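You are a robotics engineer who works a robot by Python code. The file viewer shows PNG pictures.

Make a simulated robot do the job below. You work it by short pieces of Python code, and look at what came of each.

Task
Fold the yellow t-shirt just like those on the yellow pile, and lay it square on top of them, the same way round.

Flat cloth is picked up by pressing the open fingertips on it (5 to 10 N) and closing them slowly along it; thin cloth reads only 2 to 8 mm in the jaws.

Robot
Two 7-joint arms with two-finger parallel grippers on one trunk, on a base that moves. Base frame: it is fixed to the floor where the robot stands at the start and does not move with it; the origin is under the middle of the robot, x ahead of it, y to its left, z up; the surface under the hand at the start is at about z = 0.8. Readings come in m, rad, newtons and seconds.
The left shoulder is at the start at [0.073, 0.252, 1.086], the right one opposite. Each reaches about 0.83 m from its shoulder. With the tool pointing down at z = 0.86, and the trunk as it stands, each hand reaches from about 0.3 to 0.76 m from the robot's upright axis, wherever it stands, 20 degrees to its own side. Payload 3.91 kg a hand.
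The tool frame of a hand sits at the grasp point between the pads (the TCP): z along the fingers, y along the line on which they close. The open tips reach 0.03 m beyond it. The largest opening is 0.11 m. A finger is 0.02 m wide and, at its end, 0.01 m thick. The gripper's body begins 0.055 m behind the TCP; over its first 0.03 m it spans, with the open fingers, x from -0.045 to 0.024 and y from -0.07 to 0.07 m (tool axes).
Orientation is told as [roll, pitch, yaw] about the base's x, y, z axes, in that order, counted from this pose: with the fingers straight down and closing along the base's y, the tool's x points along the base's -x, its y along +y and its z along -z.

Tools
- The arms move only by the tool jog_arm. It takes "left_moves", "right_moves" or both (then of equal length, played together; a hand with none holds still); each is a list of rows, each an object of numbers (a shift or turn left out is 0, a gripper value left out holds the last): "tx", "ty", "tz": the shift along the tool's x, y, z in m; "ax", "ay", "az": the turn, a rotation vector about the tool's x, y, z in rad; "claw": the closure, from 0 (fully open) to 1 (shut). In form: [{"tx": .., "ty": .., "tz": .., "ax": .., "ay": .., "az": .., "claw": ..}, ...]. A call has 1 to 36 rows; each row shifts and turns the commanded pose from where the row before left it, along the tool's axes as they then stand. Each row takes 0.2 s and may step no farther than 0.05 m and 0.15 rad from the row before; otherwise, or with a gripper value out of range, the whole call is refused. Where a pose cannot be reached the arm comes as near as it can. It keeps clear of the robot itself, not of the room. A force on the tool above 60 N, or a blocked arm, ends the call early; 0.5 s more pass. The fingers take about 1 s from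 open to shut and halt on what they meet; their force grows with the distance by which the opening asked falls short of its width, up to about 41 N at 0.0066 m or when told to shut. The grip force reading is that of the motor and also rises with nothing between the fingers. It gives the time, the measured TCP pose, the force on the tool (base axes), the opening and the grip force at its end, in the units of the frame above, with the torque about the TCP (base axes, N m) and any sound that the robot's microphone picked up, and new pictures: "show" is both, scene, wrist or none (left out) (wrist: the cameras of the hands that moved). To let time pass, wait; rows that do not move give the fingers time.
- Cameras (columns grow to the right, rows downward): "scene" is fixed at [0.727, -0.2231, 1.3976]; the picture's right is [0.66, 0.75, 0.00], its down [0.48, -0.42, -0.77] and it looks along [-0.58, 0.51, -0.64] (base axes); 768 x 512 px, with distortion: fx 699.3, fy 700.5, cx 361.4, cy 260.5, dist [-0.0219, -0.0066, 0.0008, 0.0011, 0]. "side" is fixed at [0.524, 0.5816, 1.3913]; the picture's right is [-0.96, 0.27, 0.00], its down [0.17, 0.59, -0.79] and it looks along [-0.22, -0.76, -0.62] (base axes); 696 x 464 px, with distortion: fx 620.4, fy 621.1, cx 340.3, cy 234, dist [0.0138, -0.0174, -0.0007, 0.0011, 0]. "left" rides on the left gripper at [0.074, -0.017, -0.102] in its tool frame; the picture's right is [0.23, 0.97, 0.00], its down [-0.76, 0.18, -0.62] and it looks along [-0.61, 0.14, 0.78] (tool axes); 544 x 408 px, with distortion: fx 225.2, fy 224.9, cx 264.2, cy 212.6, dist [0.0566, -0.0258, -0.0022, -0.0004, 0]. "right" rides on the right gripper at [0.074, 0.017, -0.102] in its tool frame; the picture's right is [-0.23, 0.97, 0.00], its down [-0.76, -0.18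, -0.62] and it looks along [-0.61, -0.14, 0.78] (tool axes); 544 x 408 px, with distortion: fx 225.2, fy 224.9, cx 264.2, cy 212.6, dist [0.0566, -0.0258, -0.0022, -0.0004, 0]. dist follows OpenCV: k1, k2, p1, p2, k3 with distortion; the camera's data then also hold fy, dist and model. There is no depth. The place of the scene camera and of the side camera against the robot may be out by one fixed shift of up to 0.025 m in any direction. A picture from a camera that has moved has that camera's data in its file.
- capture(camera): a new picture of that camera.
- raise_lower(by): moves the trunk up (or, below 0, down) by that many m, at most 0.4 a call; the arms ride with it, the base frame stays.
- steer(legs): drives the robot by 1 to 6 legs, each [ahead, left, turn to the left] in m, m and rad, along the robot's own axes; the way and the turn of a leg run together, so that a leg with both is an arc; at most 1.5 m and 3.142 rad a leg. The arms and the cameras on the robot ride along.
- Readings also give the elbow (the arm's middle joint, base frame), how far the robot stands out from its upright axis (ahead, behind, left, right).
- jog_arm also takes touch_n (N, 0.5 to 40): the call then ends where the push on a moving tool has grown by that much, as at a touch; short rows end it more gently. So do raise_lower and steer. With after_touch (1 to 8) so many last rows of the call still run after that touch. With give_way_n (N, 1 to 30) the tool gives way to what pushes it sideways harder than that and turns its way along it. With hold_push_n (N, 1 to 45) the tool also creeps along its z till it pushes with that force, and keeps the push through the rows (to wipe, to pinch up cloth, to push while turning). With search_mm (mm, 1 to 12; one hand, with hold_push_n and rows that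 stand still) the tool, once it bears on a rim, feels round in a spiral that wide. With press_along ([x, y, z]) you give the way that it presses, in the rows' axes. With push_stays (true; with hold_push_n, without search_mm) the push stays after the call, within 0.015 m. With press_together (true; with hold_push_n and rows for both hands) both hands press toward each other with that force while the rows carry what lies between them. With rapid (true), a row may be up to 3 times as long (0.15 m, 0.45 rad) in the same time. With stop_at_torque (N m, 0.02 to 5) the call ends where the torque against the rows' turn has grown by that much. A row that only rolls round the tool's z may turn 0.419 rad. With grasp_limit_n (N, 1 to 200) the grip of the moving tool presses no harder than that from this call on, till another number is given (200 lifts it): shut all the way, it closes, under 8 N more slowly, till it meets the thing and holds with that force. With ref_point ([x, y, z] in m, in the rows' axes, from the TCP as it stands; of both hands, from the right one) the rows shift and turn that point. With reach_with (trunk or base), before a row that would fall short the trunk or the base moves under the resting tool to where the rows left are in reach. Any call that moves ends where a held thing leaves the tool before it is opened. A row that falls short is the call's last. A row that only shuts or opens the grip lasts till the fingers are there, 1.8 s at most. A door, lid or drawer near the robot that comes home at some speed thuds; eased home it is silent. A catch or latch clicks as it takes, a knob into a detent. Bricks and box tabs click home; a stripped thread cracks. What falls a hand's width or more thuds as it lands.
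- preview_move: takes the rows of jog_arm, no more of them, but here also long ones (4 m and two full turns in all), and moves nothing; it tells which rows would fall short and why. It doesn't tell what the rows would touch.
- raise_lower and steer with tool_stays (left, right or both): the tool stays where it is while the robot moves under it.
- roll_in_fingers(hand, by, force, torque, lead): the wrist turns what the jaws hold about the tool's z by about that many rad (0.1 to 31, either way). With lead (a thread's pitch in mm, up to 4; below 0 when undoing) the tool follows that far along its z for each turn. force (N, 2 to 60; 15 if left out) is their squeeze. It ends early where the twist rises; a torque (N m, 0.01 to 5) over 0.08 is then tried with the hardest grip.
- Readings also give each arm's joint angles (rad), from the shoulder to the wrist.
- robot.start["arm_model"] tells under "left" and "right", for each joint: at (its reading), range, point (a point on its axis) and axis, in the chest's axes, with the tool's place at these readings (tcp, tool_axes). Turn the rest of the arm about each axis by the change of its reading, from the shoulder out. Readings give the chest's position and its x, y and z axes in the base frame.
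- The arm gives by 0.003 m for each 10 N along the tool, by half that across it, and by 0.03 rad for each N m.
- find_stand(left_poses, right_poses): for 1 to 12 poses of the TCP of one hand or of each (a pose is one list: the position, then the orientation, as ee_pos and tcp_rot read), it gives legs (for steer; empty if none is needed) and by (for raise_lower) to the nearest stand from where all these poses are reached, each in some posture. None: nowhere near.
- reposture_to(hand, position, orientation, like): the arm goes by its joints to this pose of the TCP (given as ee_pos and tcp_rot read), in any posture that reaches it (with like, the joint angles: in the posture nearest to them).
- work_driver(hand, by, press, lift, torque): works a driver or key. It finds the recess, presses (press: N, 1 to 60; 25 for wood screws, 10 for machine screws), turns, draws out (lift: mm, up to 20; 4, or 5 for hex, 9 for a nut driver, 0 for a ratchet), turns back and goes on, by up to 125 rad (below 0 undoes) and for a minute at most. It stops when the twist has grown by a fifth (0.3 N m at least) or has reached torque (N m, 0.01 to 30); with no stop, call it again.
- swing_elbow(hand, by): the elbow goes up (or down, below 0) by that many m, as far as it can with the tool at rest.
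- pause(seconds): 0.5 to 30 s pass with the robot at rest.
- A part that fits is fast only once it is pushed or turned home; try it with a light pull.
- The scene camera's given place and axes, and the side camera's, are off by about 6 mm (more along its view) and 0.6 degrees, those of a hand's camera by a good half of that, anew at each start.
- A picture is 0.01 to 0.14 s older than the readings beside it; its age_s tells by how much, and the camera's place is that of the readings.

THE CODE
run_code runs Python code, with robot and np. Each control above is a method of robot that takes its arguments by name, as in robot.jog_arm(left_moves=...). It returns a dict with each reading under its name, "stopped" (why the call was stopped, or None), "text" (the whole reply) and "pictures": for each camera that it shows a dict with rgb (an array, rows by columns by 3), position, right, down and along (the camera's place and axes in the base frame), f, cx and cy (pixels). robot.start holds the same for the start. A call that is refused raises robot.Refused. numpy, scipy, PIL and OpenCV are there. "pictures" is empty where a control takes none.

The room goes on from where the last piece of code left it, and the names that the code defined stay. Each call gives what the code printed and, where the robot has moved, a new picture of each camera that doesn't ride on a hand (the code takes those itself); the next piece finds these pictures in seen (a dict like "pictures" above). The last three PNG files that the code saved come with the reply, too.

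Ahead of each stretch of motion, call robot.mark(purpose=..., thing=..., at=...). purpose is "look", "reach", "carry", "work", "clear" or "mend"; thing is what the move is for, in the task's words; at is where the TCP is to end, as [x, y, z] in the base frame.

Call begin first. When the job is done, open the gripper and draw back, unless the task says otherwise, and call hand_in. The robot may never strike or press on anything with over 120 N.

Request:
begin()

```text
The code runs in /workdir/runs/start0.
time: 0.0
left_ee_pos: [0.367, 0.2738, 1.0925]
left_tcp_rot: [0.002, 0.005, -0.004]
left_wrist_force: [0.0, 0.0, 0.0]
left_ft_torque: [0.0, 0.0, 0.0]
left_gripper_width: 0.11
left_gripper_force: 0.0
left_joint angles: [0.297, 2.283, 0.654, 2.161, 2.32, -1.436, 0.857]
left_elbow: [0.1512, 0.492, 1.305]
right_ee_pos: [0.3596, -0.052, 1.1165]
right_tcp_rot: [-0.004, -0.004, 0.003]
right_wrist_force: [0.0, 0.0, 0.0]
right_ft_torque: [0.0, 0.0, 0.0]
right_gripper_width: 0.11
right_gripper_force: 0.0
right_joint angles: [2.304, 0.293, -1.059, 1.936, -1.161, 2.016, -1.361]
right_elbow: [0.3901, -0.3231, 1.1641]
trunk travel left (down, up): [-0.35, 0.164]
robot x, y, heading: [-0.0008, 0.0012, -0.001]
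stands out: [0.46, 0.31, 0.57, 0.4]
chest position: [0.056, -0.0, 1.0962]
chest axes: [[0.8595, 0.0, -0.5112], [0.0, 1.0, 0.0], [0.5112, 0.0, 0.8595]]
at 0 s; pictures: scene, side
```

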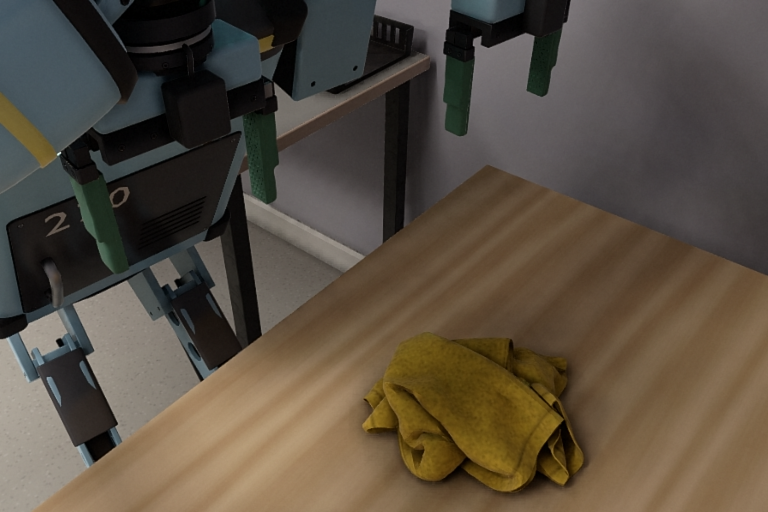

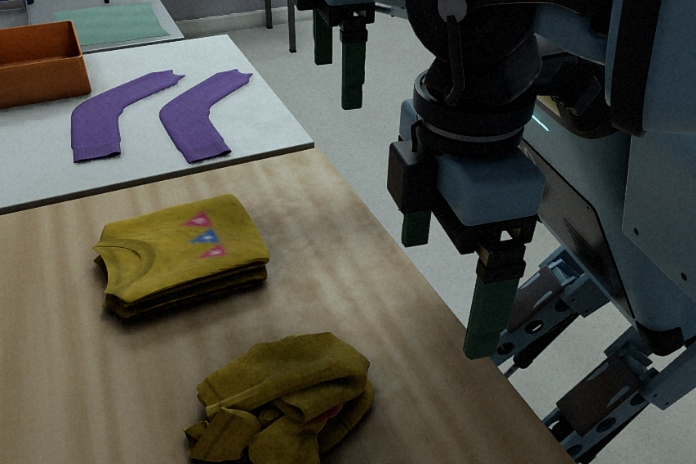

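```python
import numpy as np, cv2, json
from PIL import Image
print(robot.start.keys())
for k,v in robot.start.items():
    if k not in('pictures','text'): print(k, v)
for k,v in robot.start['pictures'].items():
    print(k,{a:(b if a!='rgb' else b.shape) for a,b in v.items()})
P={}
for c in ['left','right','scene','side']:
    r=robot.capture(camera=c)
    P[c]=r['pictures'][c]
    print(c,{a:(b if a!='rgb' else b.shape) for a,b in P[c].items()})
def save(name,rgb,s=1):
    im=Image.fromarray(rgb)
    if s!=1: im=im.resize((int(im.width*s),int(im.height*s)),Image.LANCZOS)
    im.save(name)
save('l.png',P['left']['rgb'],2); save('r.png',P['right']['rgb'],2)
```

```text
dict_keys(['stopped', 'text', 'time', 'left_ee_pos', 'left_tcp_rot', 'left_wrist_force', 'left_ft_torque', 'left_gripper_width', 'left_gripper_force', 'left_joint angles', 'left_elbow', 'right_ee_pos', 'right_tcp_rot', 'right_wrist_force', 'right_ft_torque', 'right_gripper_width', 'right_gripper_force', 'right_joint angles', 'right_elbow', 'trunk travel left (down, up)', 'robot x, y, heading', 'stands out', 'chest position', 'chest axes', 'pictures', 'arm_model'])
stopped None
time 0.0
left_ee_pos [0.367, 0.2738, 1.0925]
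left_tcp_rot [0.002, 0.005, -0.004]
left_wrist_force [0.0, 0.0, 0.0]
left_ft_torque [0.0, 0.0, 0.0]
left_gripper_width 0.11
left_gripper_force 0.0
left_joint angles [0.297, 2.283, 0.654, 2.161, 2.32, -1.436, 0.857]
left_elbow [0.1512, 0.492, 1.305]
right_ee_pos [0.3596, -0.052, 1.1165]
right_tcp_rot [-0.004, -0.004, 0.003]
right_wrist_force [0.0, 0.0, 0.0]
right_ft_torque [0.0, 0.0, 0.0]
right_gripper_width 0.11
right_gripper_force 0.0
right_joint angles [2.304, 0.293, -1.059, 1.936, -1.161, 2.016, -1.361]
right_elbow [0.3901, -0.3231, 1.1641]
trunk travel left (down, up) [-0.35, 0.164]
robot x, y, heading [-0.0008, 0.0012, -0.001]
stands out [0.46, 0.31, 0.57, 0.4]
chest position [0.056, -0.0, 1.0962]
chest axes [[0.8595, 0.0, -0.5112], [0.0, 1.0, 0.0], [0.5112, 0.0, 0.8595]]
arm_model {'left': {'at': [0.29618, 2.28272, 0.65363, 2.16019, 2.31884, -1.43693, 0.85678], 'range': [[-1.15192, 2.96706], [-0.40143, 2.56563], [-2.56563, 2.56563], [0.03491, 2.51327], [-2.86234, 2.86234], [-2.00713, 2.00713], [-3.00197, 3.00197]], 'point': [[0.02, 0.182, 0.0], [0.02, 0.252, 0.0], [0.001, 0.3276, 0.0624], [-0.0247, 0.492, 0.2281], [0.0424, 0.4305, 0.2757], [0.1731, 0.2736, 0.3198], [0.2009, 0.2736, 0.2724]], 'axis': [[0.0, -1.0, 0.0], [0.9565, 0.0, 0.2919], [0.1907, -0.7571, -0.6248], [0.7571, 0.5186, -0.3974], [-0.6255, 0.7511, -0.2114], [-0.6534, -0.6523, -0.3842], [-0.5061, -0.0011, 0.8625]], 'slides': [False, False, False, False, False, False, False], 'tcp': [0.2693, 0.2738, 0.156], 'tool_axes': [[-0.8625, 0.0035, -0.5061], [0.0025, 1.0, 0.0027], [0.5061, 0.0011, -0.8625]]}, 'right': {'at': [2.30401, 0.29409, -1.05924, 1.93505, -1.15977, 2.01655, -1.36101], 'range': [[-1.15192, 2.96706], [-0.40143, 2.56563], [-2.56563, 2.56563], [0.03491, 2.51327], [-2.86234, 2.86234], [-2.00713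, 2.00713], [-3.00197, 3.00197]], 'point': [[0.02, -0.182, 0.0], [0.02, -0.252, 0.0], [0.091, -0.2809, 0.064], [0.2525, -0.3234, 0.2292], [0.2332, -0.2358, 0.2793], [0.1529, -0.0514, 0.3357], [0.1812, -0.0515, 0.2885]], 'axis': [[0.0, -1.0, 0.0], [0.6693, 0.0, -0.743], [0.7111, -0.2899, 0.6405], [-0.689, -0.4686, 0.5529], [-0.3841, 0.883, 0.2697], [-0.8387, -0.2115, -0.5018], [0.514, -0.0028, -0.8578]], 'slides': [False, False, False, False, False, False, False], 'tcp': [0.2506, -0.0519, 0.1727], 'tool_axes': [[-0.8578, -0.0032, -0.514], [-0.0013, 1.0, -0.004], [0.514, -0.0028, -0.8578]]}}
scene {'position': array([ 0.727 , -0.2231,  1.3976]), 'right': array([0.6629, 0.7487, 0.    ]), 'down': array([ 0.4765, -0.4219, -0.7713]), 'along': array([-0.5775,  0.5113, -0.6365]), 'f': 699.3, 'cx': 361.4, 'cy': 260.5, 'fy': 700.5, 'dist': array([-0.0219, -0.0066,  0.0008,  0.0011,  0.    ]), 'model': 'radial', 'age_s': 0.064, 'rgb': (512, 768, 3)}
right {'position': array([ 0.285 , -0.0339,  1.2175]), 'right': array([ 2.244e-01,  9.745e-01, -9.000e-04]), 'down': array([ 0.7595, -0.1743,  0.6267]), 'along': array([ 0.6105, -0.1413, -0.7793]), 'f': 225.2, 'cx': 264.2, 'cy': 212.6, 'fy': 224.9, 'dist': array([ 0.0566, -0.0258, -0.0022, -0.0004,  0.    ]), 'model': 'radial', 'age_s': 0.023, 'rgb': (408, 544, 3)}
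left {'position': array([0.2931, 0.2576, 1.1942]), 'right': array([-0.2234,  0.9747,  0.0031]), 'down': array([0.7654, 0.1734, 0.6197]), 'along': array([ 0.6035,  0.1408, -0.7848]), 'f': 225.2, 'cx': 264.2, 'cy': 212.6, 'fy': 224.9, 'dist': array([ 0.0566, -0.0258, -0.0022, -0.0004,  0.    ]), 'model': 'radial', 'age_s': 0.031, 'rgb': (408, 544, 3)}
side {'position': array([0.524 , 0.5816, 1.3913]), 'right': array([-0.9618,  0.2738,  0.    ]), 'down': array([ 0.1689,  0.5932, -0.7871]), 'along': array([-0.2155, -0.7571, -0.6168]), 'f': 620.4, 'cx': 340.3, 'cy': 234.0, 'fy': 621.1, 'dist': array([ 0.0138, -0.0174, -0.0007,  0.0011,  0.    ]), 'model': 'radial', 'age_s': 0.111, 'rgb': (464, 696, 3)}
left {'position': array([0.2931, 0.2576, 1.1942]), 'right': array([-0.2234,  0.9747,  0.0031]), 'down': array([0.7654, 0.1734, 0.6197]), 'along': array([ 0.6035,  0.1408, -0.7848]), 'f': 225.2, 'cx': 264.2, 'cy': 212.6, 'fy': 224.9, 'dist': array([ 0.0566, -0.0258, -0.0022, -0.0004,  0.    ]), 'model': 'radial', 'age_s': 0.031, 'rgb': (408, 544, 3)}
right {'position': array([ 0.285 , -0.0339,  1.2175]), 'right': array([ 2.244e-01,  9.745e-01, -9.000e-04]), 'down': array([ 0.7595, -0.1743,  0.6267]), 'along': array([ 0.6105, -0.1413, -0.7793]), 'f': 225.2, 'cx': 264.2, 'cy': 212.6, 'fy': 224.9, 'dist': array([ 0.0566, -0.0258, -0.0022, -0.0004,  0.    ]), 'model': 'radial', 'age_s': 0.023, 'rgb': (408, 544, 3)}
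scene {'position': array([ 0.727 , -0.2231,  1.3976]), 'right': array([0.6629, 0.7487, 0.    ]), 'down': array([ 0.4765, -0.4219, -0.7713]), 'along': array([-0.5775,  0.5113, -0.6365]), 'f': 699.3, 'cx': 361.4, 'cy': 260.5, 'fy': 700.5, 'dist': array([-0.0219, -0.0066,  0.0008,  0.0011,  0.    ]), 'model': 'radial', 'age_s': 0.064, 'rgb': (512, 768, 3)}
side {'position': array([0.524 , 0.5816, 1.3913]), 'right': array([-0.9618,  0.2738,  0.    ]), 'down': array([ 0.1689,  0.5932, -0.7871]), 'along': array([-0.2155, -0.7571, -0.6168]), 'f': 620.4, 'cx': 340.3, 'cy': 234.0, 'fy': 621.1, 'dist': array([ 0.0138, -0.0174, -0.0007,  0.0011,  0.    ]), 'model': 'radial', 'age_s': 0.111, 'rgb': (464, 696, 3)}
at 0 s; pictures: l.png, r.png
```

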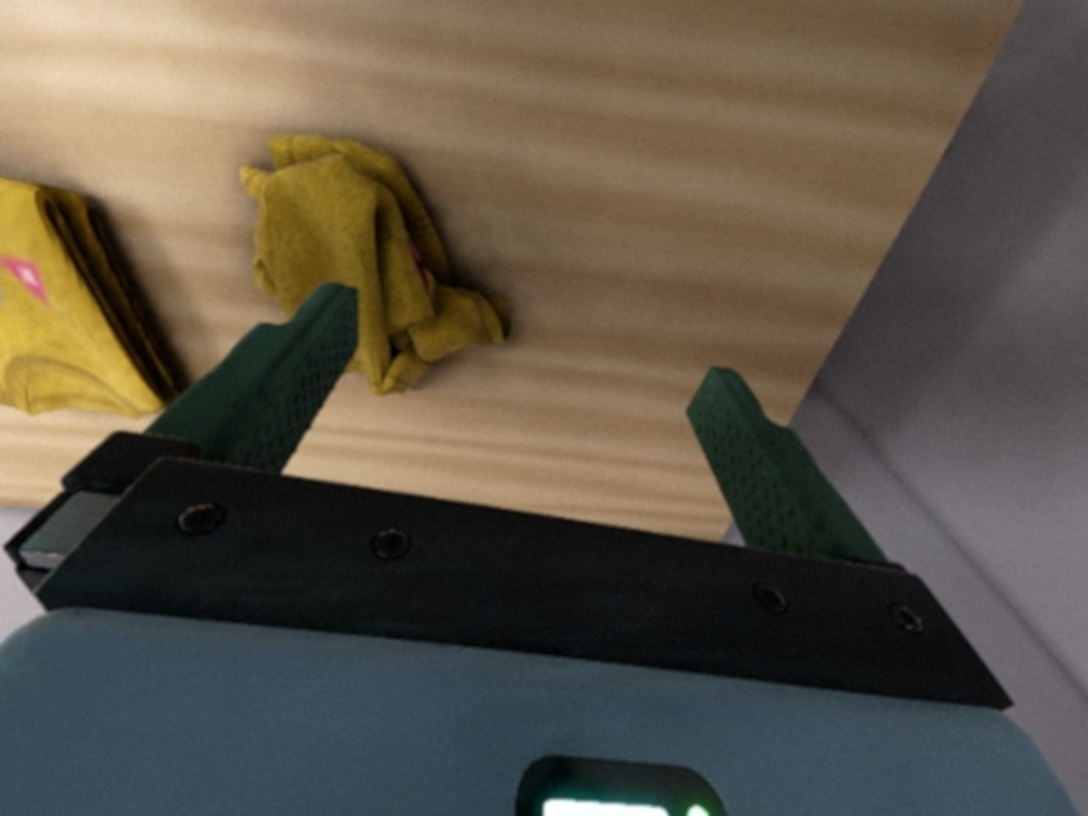

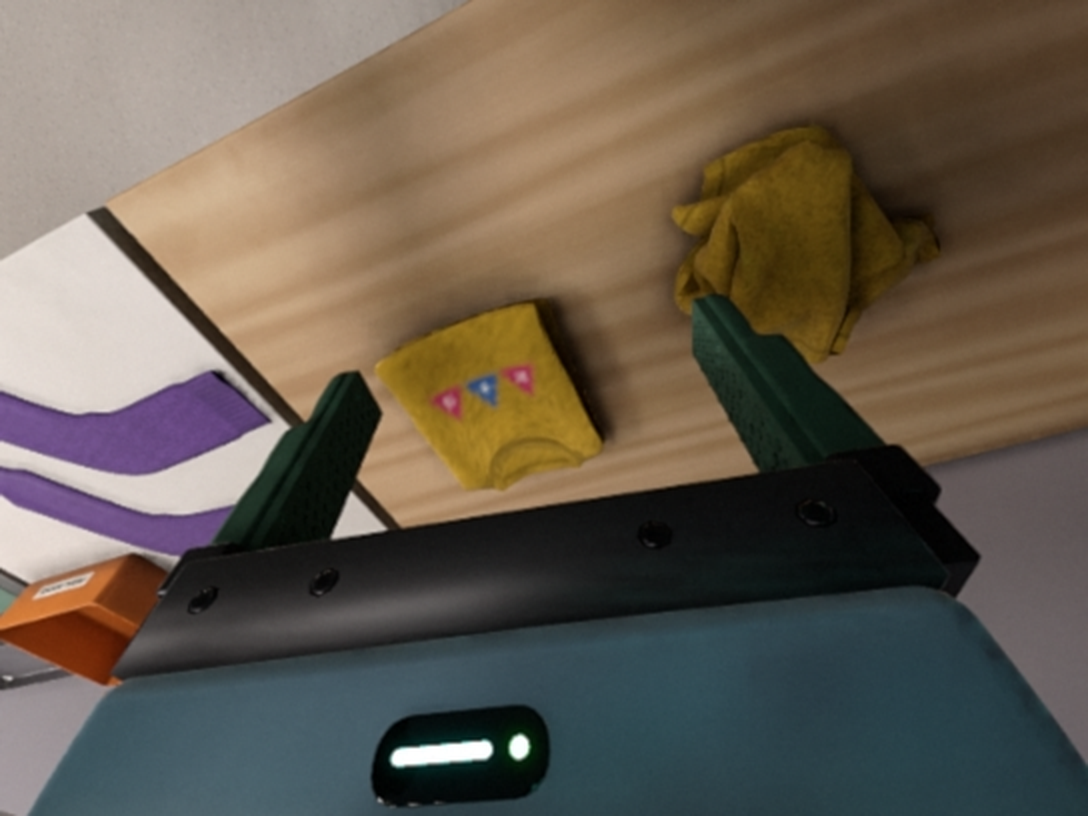

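```python
from scipy.spatial.transform import Rotation as Rot
def K(p): return np.array([[p['f'],0,p['cx']],[0,p['fy'],p['cy']],[0,0,1.]])
def Rc(p): return np.array([p['right'],p['down'],p['along']])
def proj(p,X):
    X=np.atleast_2d(np.array(X,float))
    Y=(X-p['position'])@Rc(p).T
    x=Y[:,0]/Y[:,2]; y=Y[:,1]/Y[:,2]
    k1,k2,p1,p2,k3=p['dist']; r2=x*x+y*y
    s=1+k1*r2+k2*r2*r2+k3*r2**3
    xd=x*s+2*p1*x*y+p2*(r2+2*x*x); yd=y*s+p1*(r2+2*y*y)+2*p2*x*y
    uv=np.c_[p['f']*xd+p['cx'],p['fy']*yd+p['cy']]
    uv[(Y[:,2]<=0.01)|(r2>2.6)]=-1000
    return uv
def ray(p,u,v):
    n=cv2.undistortPoints(np.array([[[u,v]]],float),K(p),np.array(p['dist'],float))[0,0]
    d=Rc(p).T@np.array([n[0],n[1],1]); return d/np.linalg.norm(d)
def onz(p,u,v,z=0.8):
    d=ray(p,u,v); return p['position']+d*(z-p['position'][2])/d[2]
def tri(obs):
    A=np.zeros((3,3));b=np.zeros(3)
    for p,u,v in obs:
        d=ray(p,u,v);M=np.eye(3)-np.outer(d,d);A+=M;b+=M@p['position']
    X=np.linalg.solve(A,b)
    res=[np.linalg.norm(np.cross(X-p['position'],ray(p,u,v))) for p,u,v in obs]
    return X,np.round(res,4)
def ortho(p,z=0.8,xr=(0.2,0.95),yr=(-0.55,0.65),res=0.001,grid=0.05):
    # picture up = +x, picture left = +y
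    xs=np.arange(xr[1],xr[0],-res); ys=np.arange(yr[1],yr[0],-res)
    YY,XX=np.meshgrid(ys,xs)
    uv=proj(p,np.c_[XX.ravel(),YY.ravel(),np.full(XX.size,z)]).astype(np.float32)
    im=cv2.remap(p['rgb'],uv[:,0].reshape(XX.shape),uv[:,1].reshape(XX.shape),cv2.INTER_CUBIC)
    im=np.ascontiguousarray(im)
    if grid:
        ov=im.copy()
        for x in np.arange(np.ceil(xr[0]/grid)*grid,xr[1],grid):
            r=int(round((xr[1]-x)/res)); cv2.line(ov,(0,r),(im.shape[1],r),(0,255,255),1)
        for y in np.arange(np.ceil(yr[0]/grid)*grid,yr[1],grid):
            c=int(round((yr[1]-y)/res)); cv2.line(ov,(c,0),(c,im.shape[0]),(0,255,255),1)
        im=cv2.addWeighted(ov,0.25,im,0.75,0)
        for x in np.arange(np.ceil(xr[0]/grid)*grid,xr[1],grid):
            r=int(round((xr[1]-x)/res)); cv2.putText(im,'%.2f'%x,(2,r-2),0,0.4,(255,255,255),1)
        for y in np.arange(np.ceil(yr[0]/grid)*grid,yr[1],grid):
            c=int(round((yr[1]-y)/res)); cv2.putText(im,'%.2f'%y,(c+2,12),0,0.4,(255,255,255),1)
    return im
def bright(rgb,g=0.65):
    return (255*(rgb/255.)**g).astype(np.uint8)
def crop(name,rgb,box,s,g=0.7):
    x0,y0,x1,y1=box
    im=Image.fromarray(bright(rgb[y0:y1,x0:x1],g)).resize((int((x1-x0)*s),int((y1-y0)*s)),Image.BICUBIC)
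    if name: im.save(name)
    return np.array(im)
P0=dict(P)
save('o1.png',np.vstack([ortho(P['scene'],res=0.0013),ortho(P['side'],res=0.0013)]))
save('o2.png',np.vstack([ortho(P['left'],res=0.0013),ortho(P['right'],res=0.0013)]))
crop('c.png',P['side']['rgb'],(70,170,300,340),5)
```

```text
at 0 s; pictures: o1.png, o2.png, c.png
```

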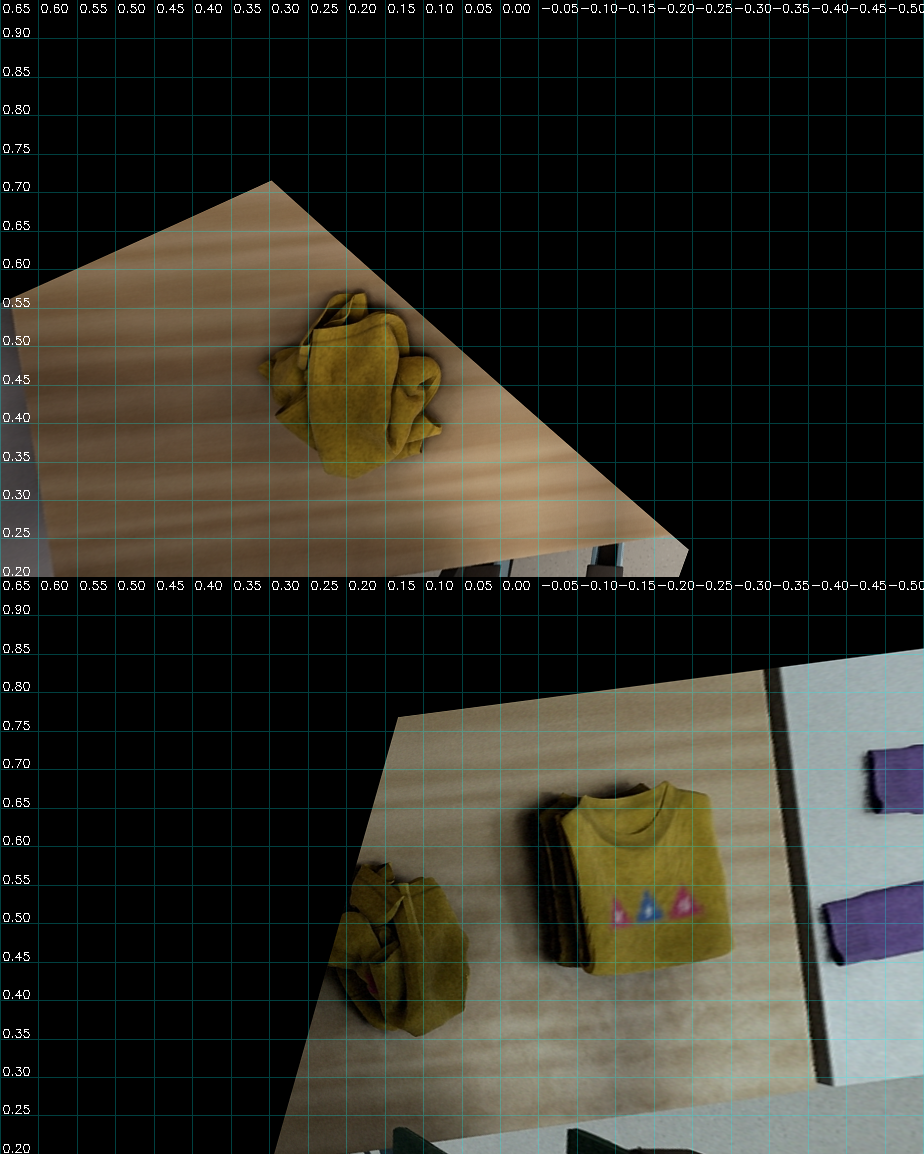

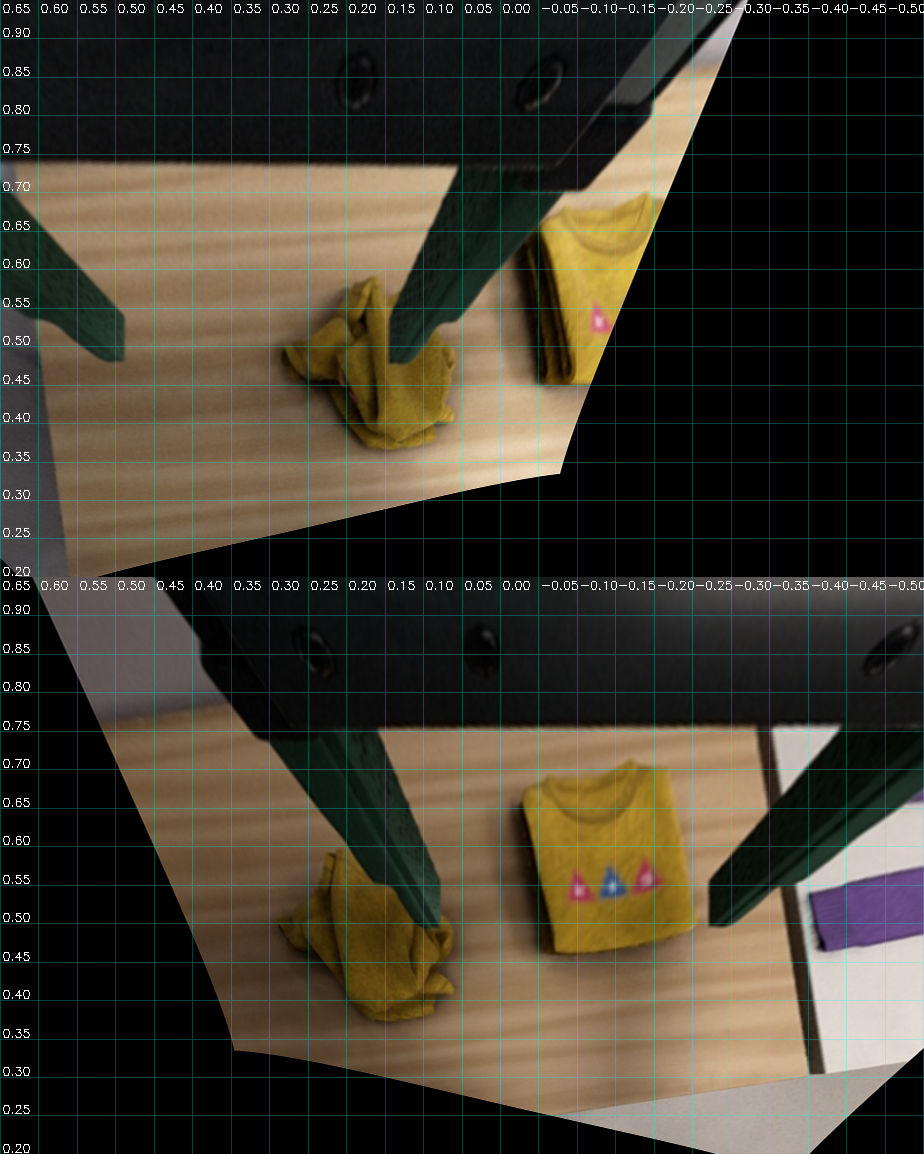

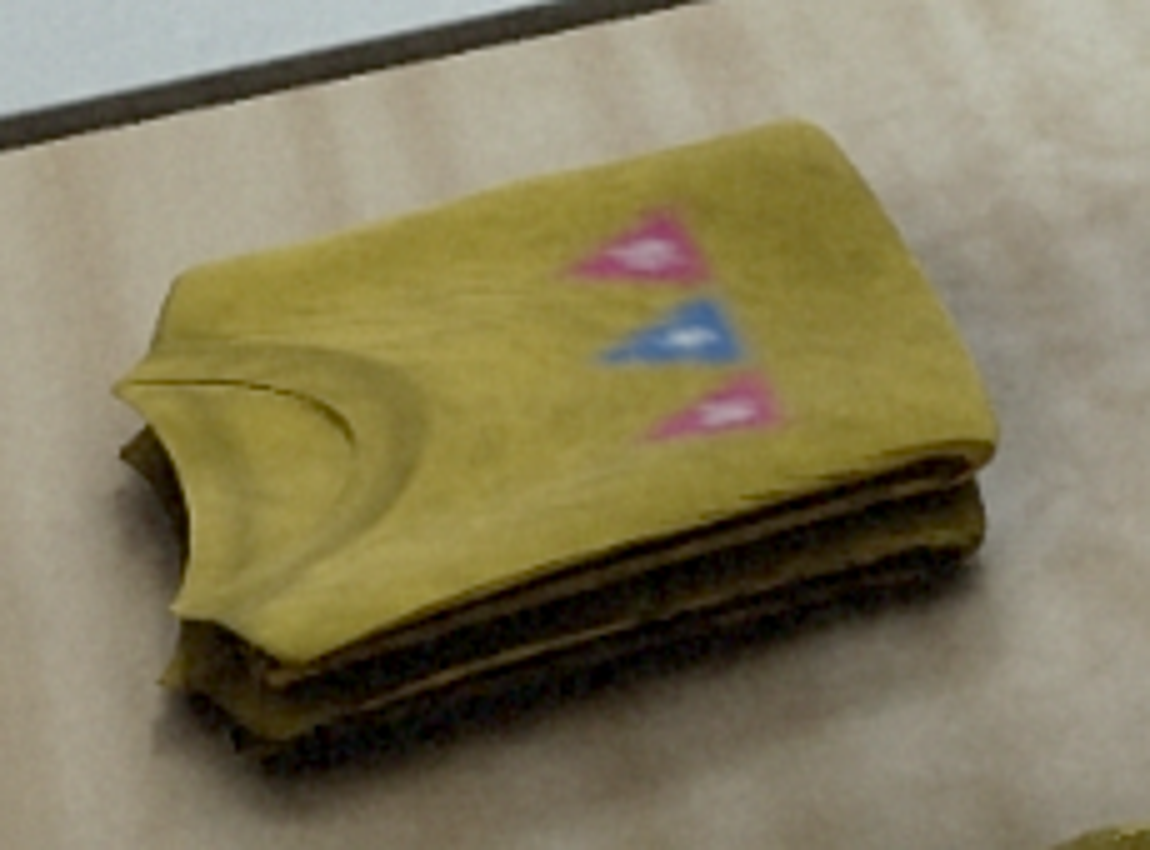

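```python
def multi(c,n=6):
    ps=[robot.capture(camera=c)['pictures'][c] for i in range(n)]
    p=dict(ps[-1]); p['rgb']=np.mean([q['rgb'] for q in ps],0).round().astype(np.uint8); return p
for c in ['left','right','scene','side']: P0[c]=multi(c)
crop('a.png',P0['side']['rgb'],(80,185,290,335),6,0.45)
crop('b.png',P0['scene']['rgb'],(350,315,600,505),5,0.6)
crop('c.png',P0['side']['rgb'],(170,320,390,464),5,0.45)
```

```text
at 0 s; pictures: a.png, b.png, c.png
```

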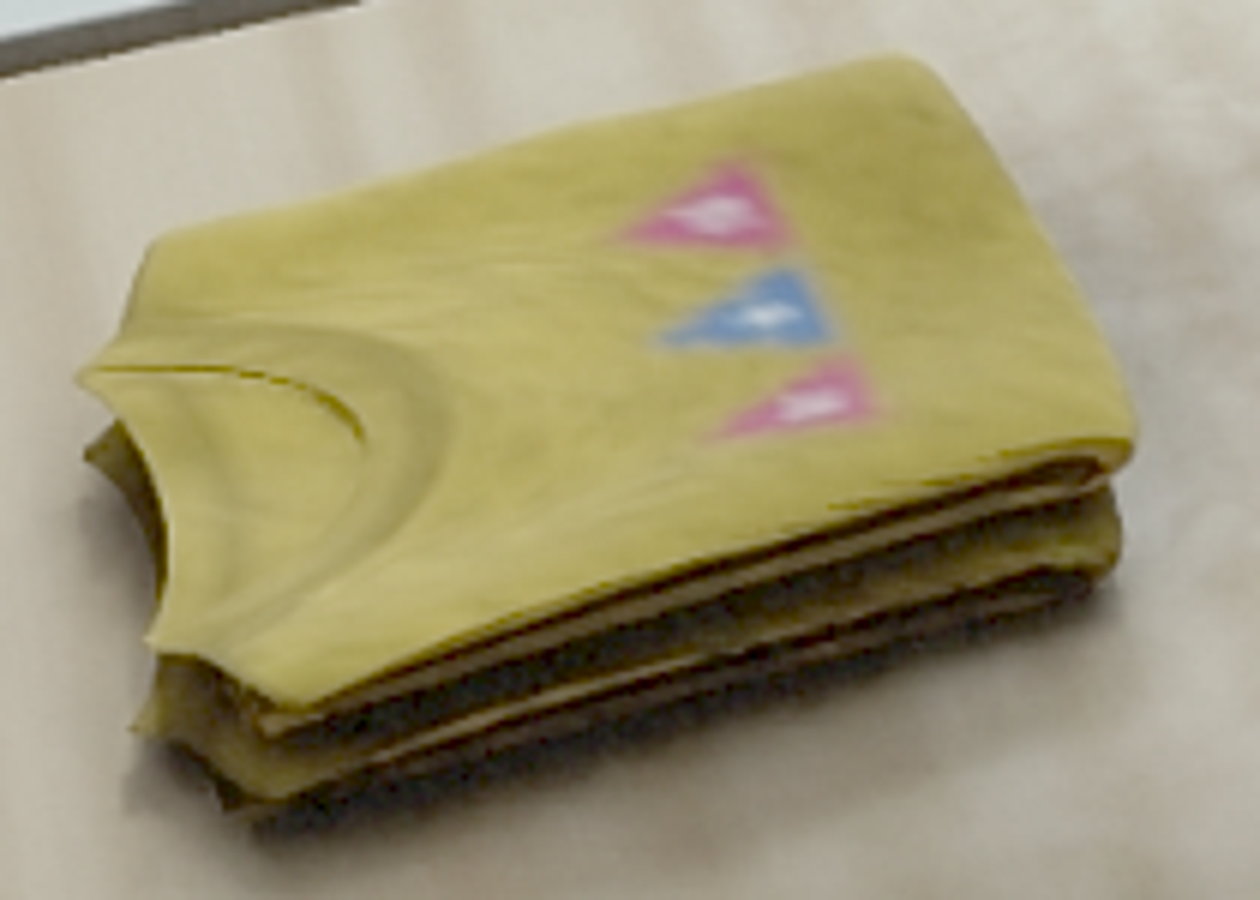

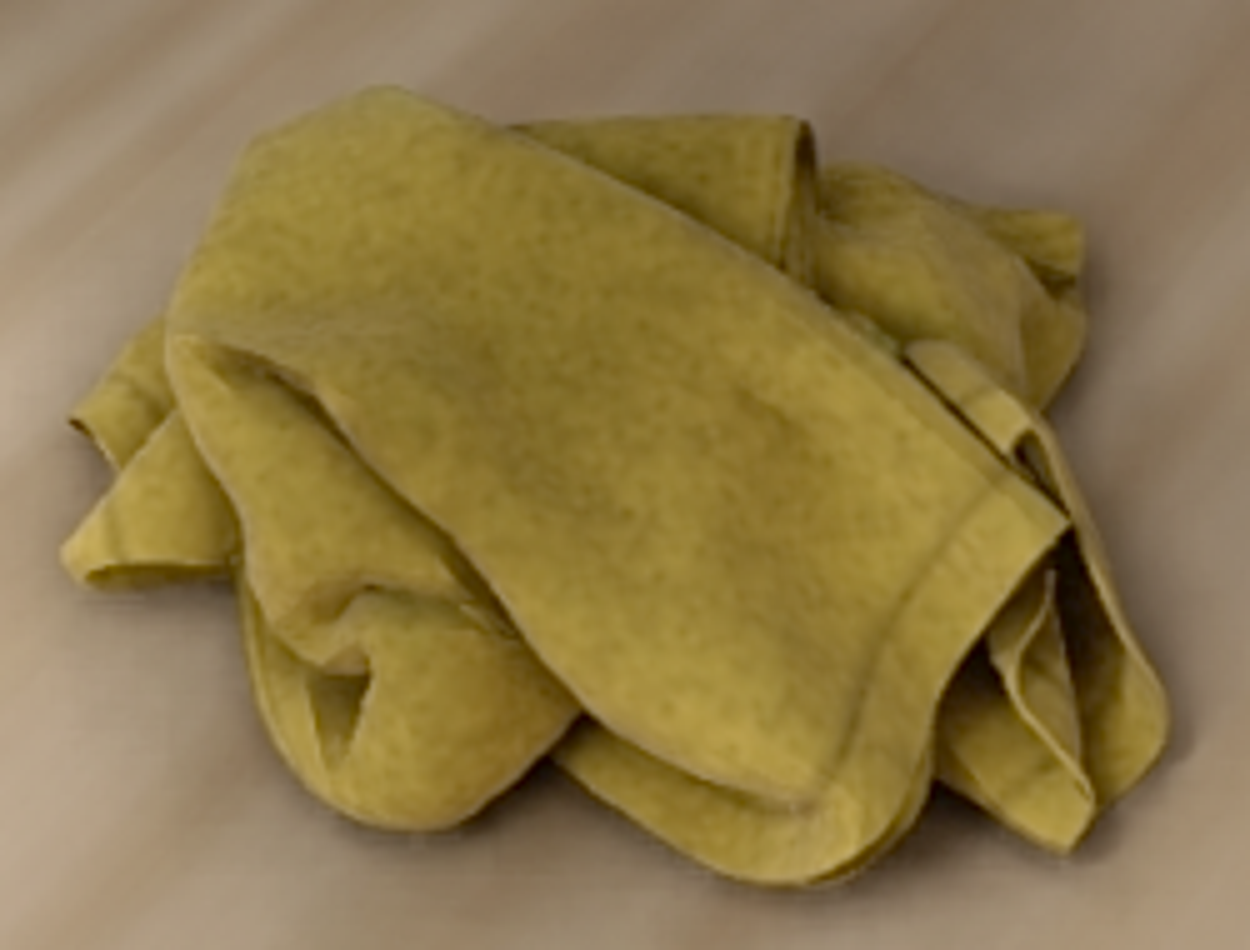

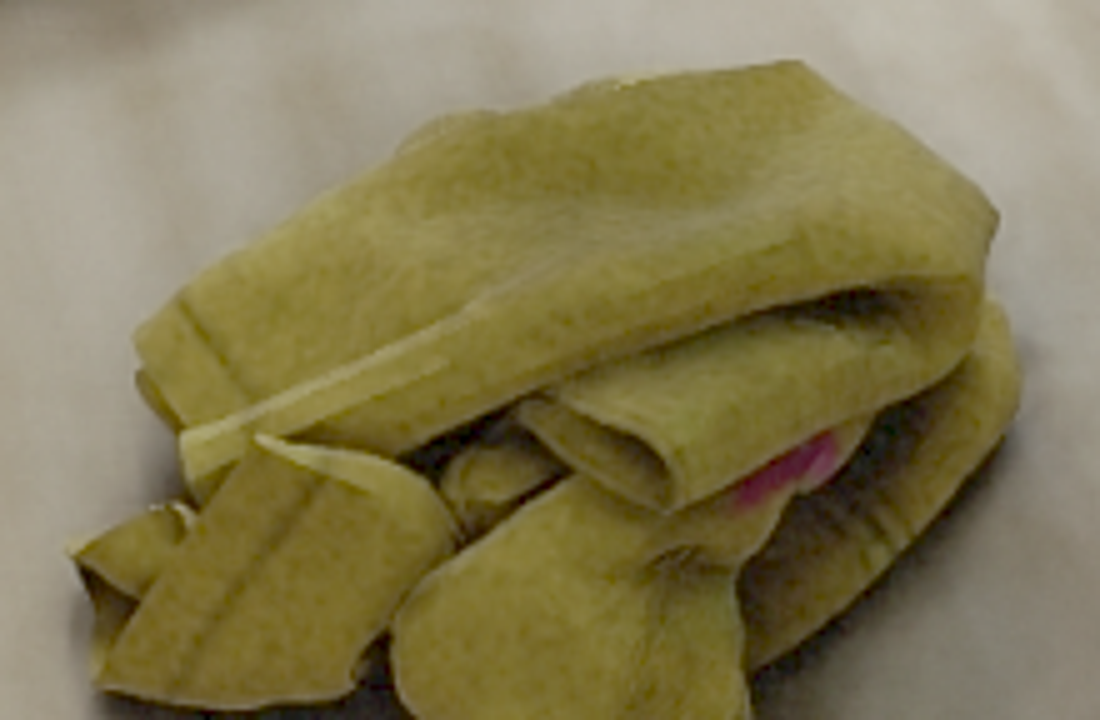

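```python
crop('a.png',P0['left']['rgb'],(0,60,130,220),6,0.55)
crop('b.png',P0['left']['rgb'],(110,55,270,205),6,0.6)
crop('c.png',P0['right']['rgb'],(175,50,480,260),4,0.7)
```

```text
at 0 s; pictures: a.png, b.png, c.png
```

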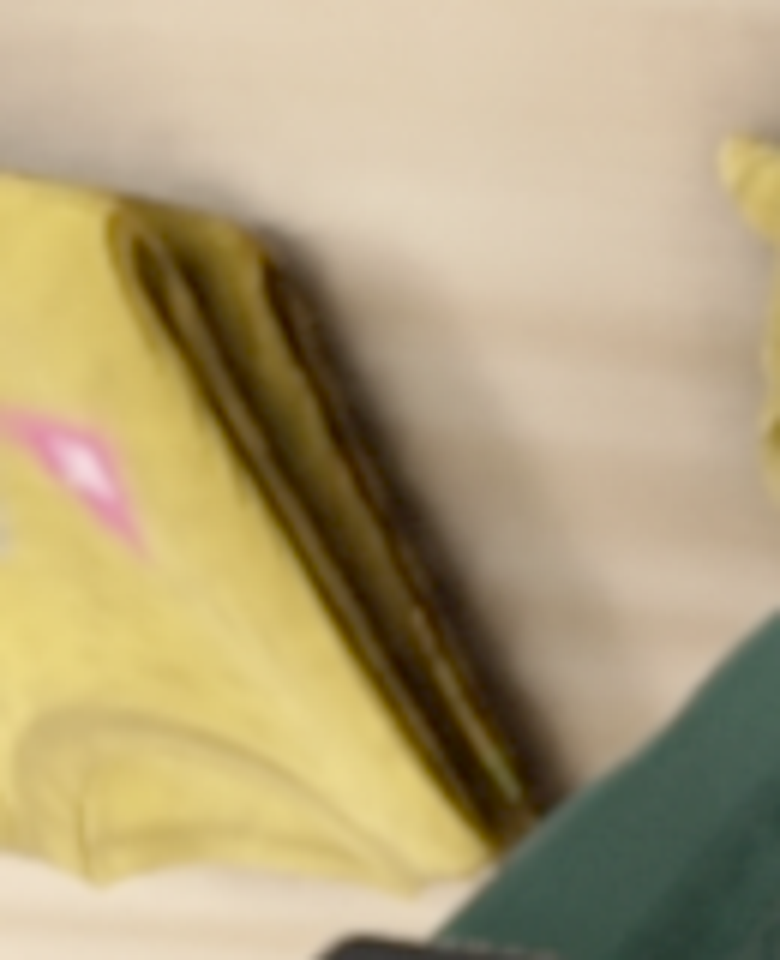

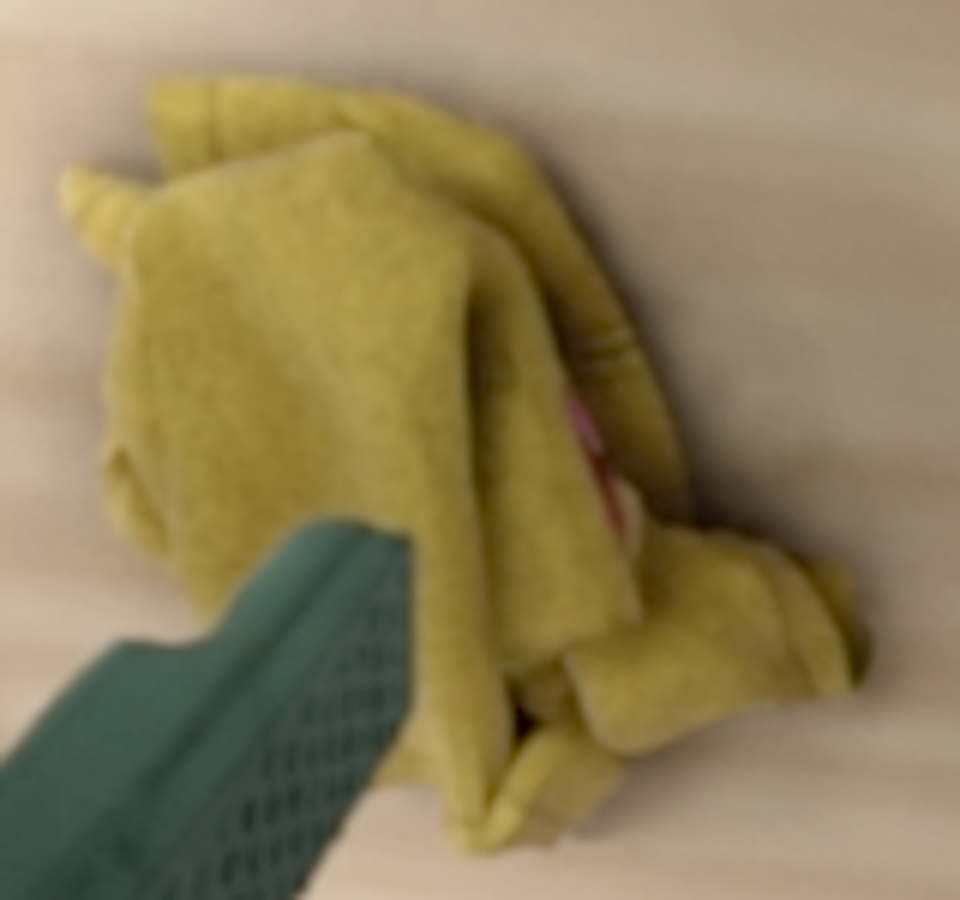

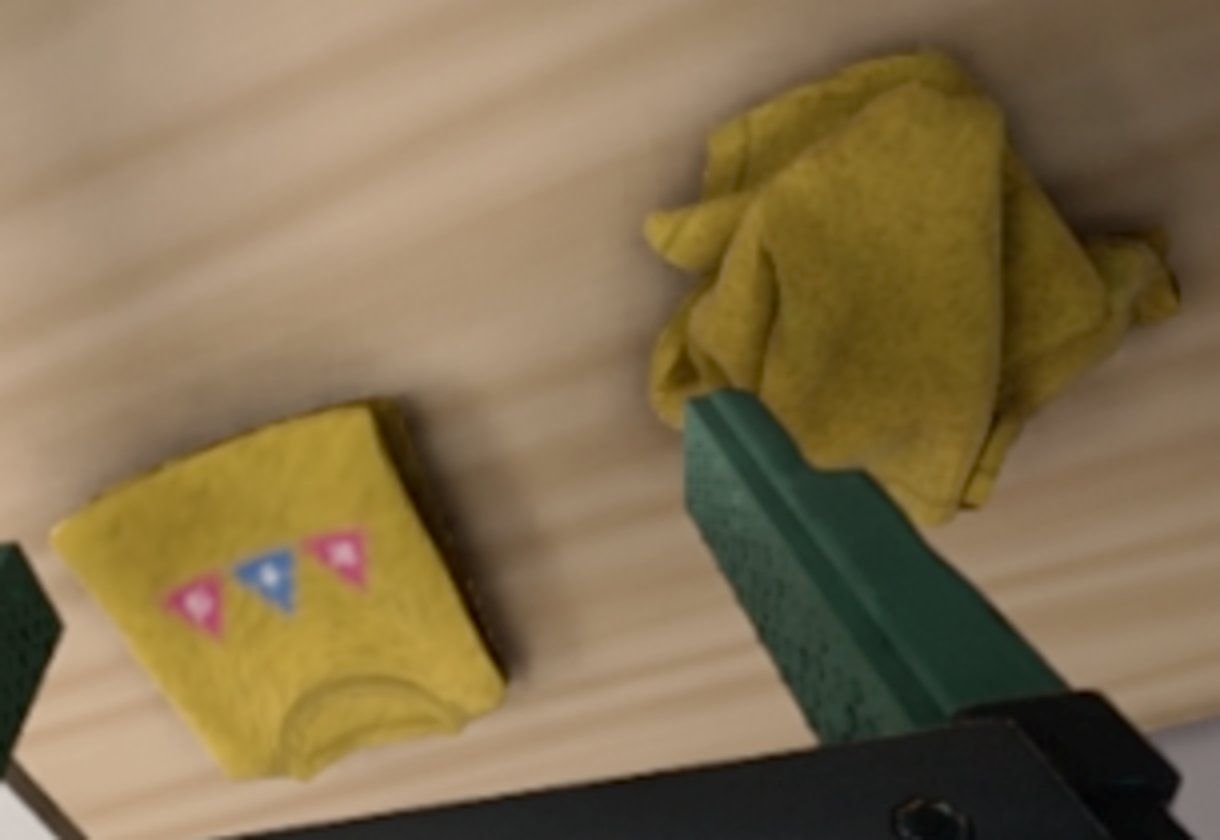

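```python
np.set_printoptions(precision=4,suppress=True,linewidth=150)
def C(cam,org,s,PP=None):
    PP=PP or P0
    return lambda u,v:(PP[cam],org[0]+u/s-0.5,org[1]+v/s-0.5)
sd=C('side',(80,185),6); rt=C('right',(175,50),4); lf=C('left',(0,60),6)
pile={'blue':[sd(765,315),rt(270,577)],'pinkA':[sd(720,212),rt(200,605)],'pinkB':[sd(810,403),rt(343,552),lf(85,468)],
'col-':[sd(80,378),rt(303,778),lf(98,883)],'col+':[sd(150,642),rt(462,730),lf(410,893)],'sh+':[sd(305,708),rt(503,695),lf(495,860)],
'fold+':[sd(1135,440),rt(367,405),lf(112,205)],'fold-':[sd(905,58),rt(53,535)],'sh-':[sd(155,240),rt(235,776)]}
for k,o in pile.items(): print(k,*tri(o))
sc=C('scene',(350,315),5); s2=C('side',(170,320),5); l2=C('left',(110,55),6)
print('A',*tri([sc(1070,520),s2(183,435)]),*tri([sc(1070,520),s2(183,435),l2(478,850),rt(940,522)]))
print('B',*tri([sc(915,345),s2(260,435)]),*tri([sc(1030,420),s2(260,435)]))
print('C',*tri([sc(1070,850),s2(70,550)]))
print('sleeve',*tri([sc(800,120),s2(672,510),l2(638,620),rt(1108,320)]))
print('collar',*tri([sc(1080,215),l2(850,570),rt(1165,232)]))
print('table corner scene',onz(P0['scene'],488,165),onz(P0['scene'],767,274),onz(P0['scene'],25,511))
print('table side',onz(P0['side'],314,148),onz(P0['side'],0,215),onz(P0['side'],562,463))
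print('corner', *tri([(P0['side'],314,148),(P0['right'],53,104)]))
print('left cam',onz(P0['left'],511,2),onz(P0['left'],365,266),onz(P0['left'],2,251))
print('baseboard',onz(P0['scene'],247,222,0),onz(P0['scene'],342,271,0))
print('desk corner',[onz(P0['scene'],430,57,z) for z in (0.7,0.75,0.8)])
```

```text
blue [ 0.5177 -0.1325  0.8471] [0.001 0.001]
pinkA [ 0.5236 -0.1702  0.8514] [0.0008 0.0008]
pinkB [ 0.5111 -0.0936  0.8436] [0.0041 0.0034 0.0066]
col- [ 0.6725 -0.1591  0.8335] [0.0061 0.0018 0.0074]
col+ [ 0.6532 -0.0589  0.8354] [0.0068 0.0018 0.0071]
sh+ [ 0.6257 -0.0285  0.8388] [0.004  0.0037 0.0069]
fold+ [ 0.442  -0.0657  0.8392] [0.0042 0.0042 0.0068]
fold- [ 0.4709 -0.2243  0.8506] [0.0004 0.0004]
sh- [ 0.6531 -0.1952  0.8482] [0.0029 0.0029]
A [0.5486 0.1818 0.8786] [0.0004 0.0004] [0.5461 0.1776 0.8678] [0.0101 0.0043 0.0073 0.0089]
B [0.5214 0.1879 0.8881] [0.0128 0.0128] [0.533  0.1905 0.8849] [0.0005 0.0005]
C [0.5765 0.1617 0.8241] [0.0005 0.0005]
sleeve [0.457  0.2184 0.8745] [0.0089 0.0034 0.0044 0.0113]
collar [0.468 0.282 0.807] [0.0242 0.0147 0.011 ]
table corner scene [0.1393 0.5695 0.8   ] [0.5605 0.6397 0.8   ] [ 0.2515 -0.2262  0.8   ]
table side [ 0.2934 -0.409   0.8   ] [ 0.8297 -0.341   0.8   ] [0.2005 0.2937 0.8   ]
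corner [ 0.3023 -0.3842  0.8172] [0.0035 0.0035]
left cam [0.193 0.56  0.8  ] [0.7165 0.6367 0.8   ] [ 0.8608 -0.2792  0.8   ]
baseboard [-0.9489  0.7459  0.    ] [-0.5427  0.8211  0.    ]
desk corner [array([-0.376 ,  0.9757,  0.7   ]), array([-0.2969,  0.8898,  0.75  ]), array([-0.2179,  0.8039,  0.8   ])]
at 0 s; pictures: none, as the robot has not moved
```

```python
R0=np.array([[-1,0,0],[0,1,0],[0,0,-1.]])
def Rtool(rpy): return Rot.from_euler('xyz',rpy).as_matrix()@R0
def rpy_of(R): return Rot.from_matrix(R@R0.T).as_euler('xyz')
S=dict(robot.start)
def tipcorners(S,h):
    R=Rtool(S[h+'_tcp_rot']);p=np.array(S[h+'_ee_pos']);w=S[h+'_gripper_width']/2
    out=[]
    for sg in(-1,1):
        out.append([p+R@np.array([a,sg*(w+b),0.03]) for a,b in((-.01,0),(.01,0),(.01,.01),(-.01,.01))])
    return out
def ovl(p,S,box,s):
    im=crop(None,p['rgb'],box,s,0.5).copy()
    for h in('left','right'):
        for q in tipcorners(S,h):
            uv=((proj(p,q)+0.5-np.array(box[:2]))*s).astype(np.int32)
            cv2.polylines(im,[uv],True,(255,0,0),1)
    return im
save('a.png',ovl(P0['scene'],S,(60,60,600,300),2.5))
save('b.png',ovl(P0['side'],S,(280,20,560,380),3))
save('c.png',np.vstack([ovl(P0['left'],S,(130,120,420,230),4),ovl(P0['right'],S,(130,120,420,230),4)]))
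```

```text
at 0 s; pictures: a.png, b.png, c.png
```

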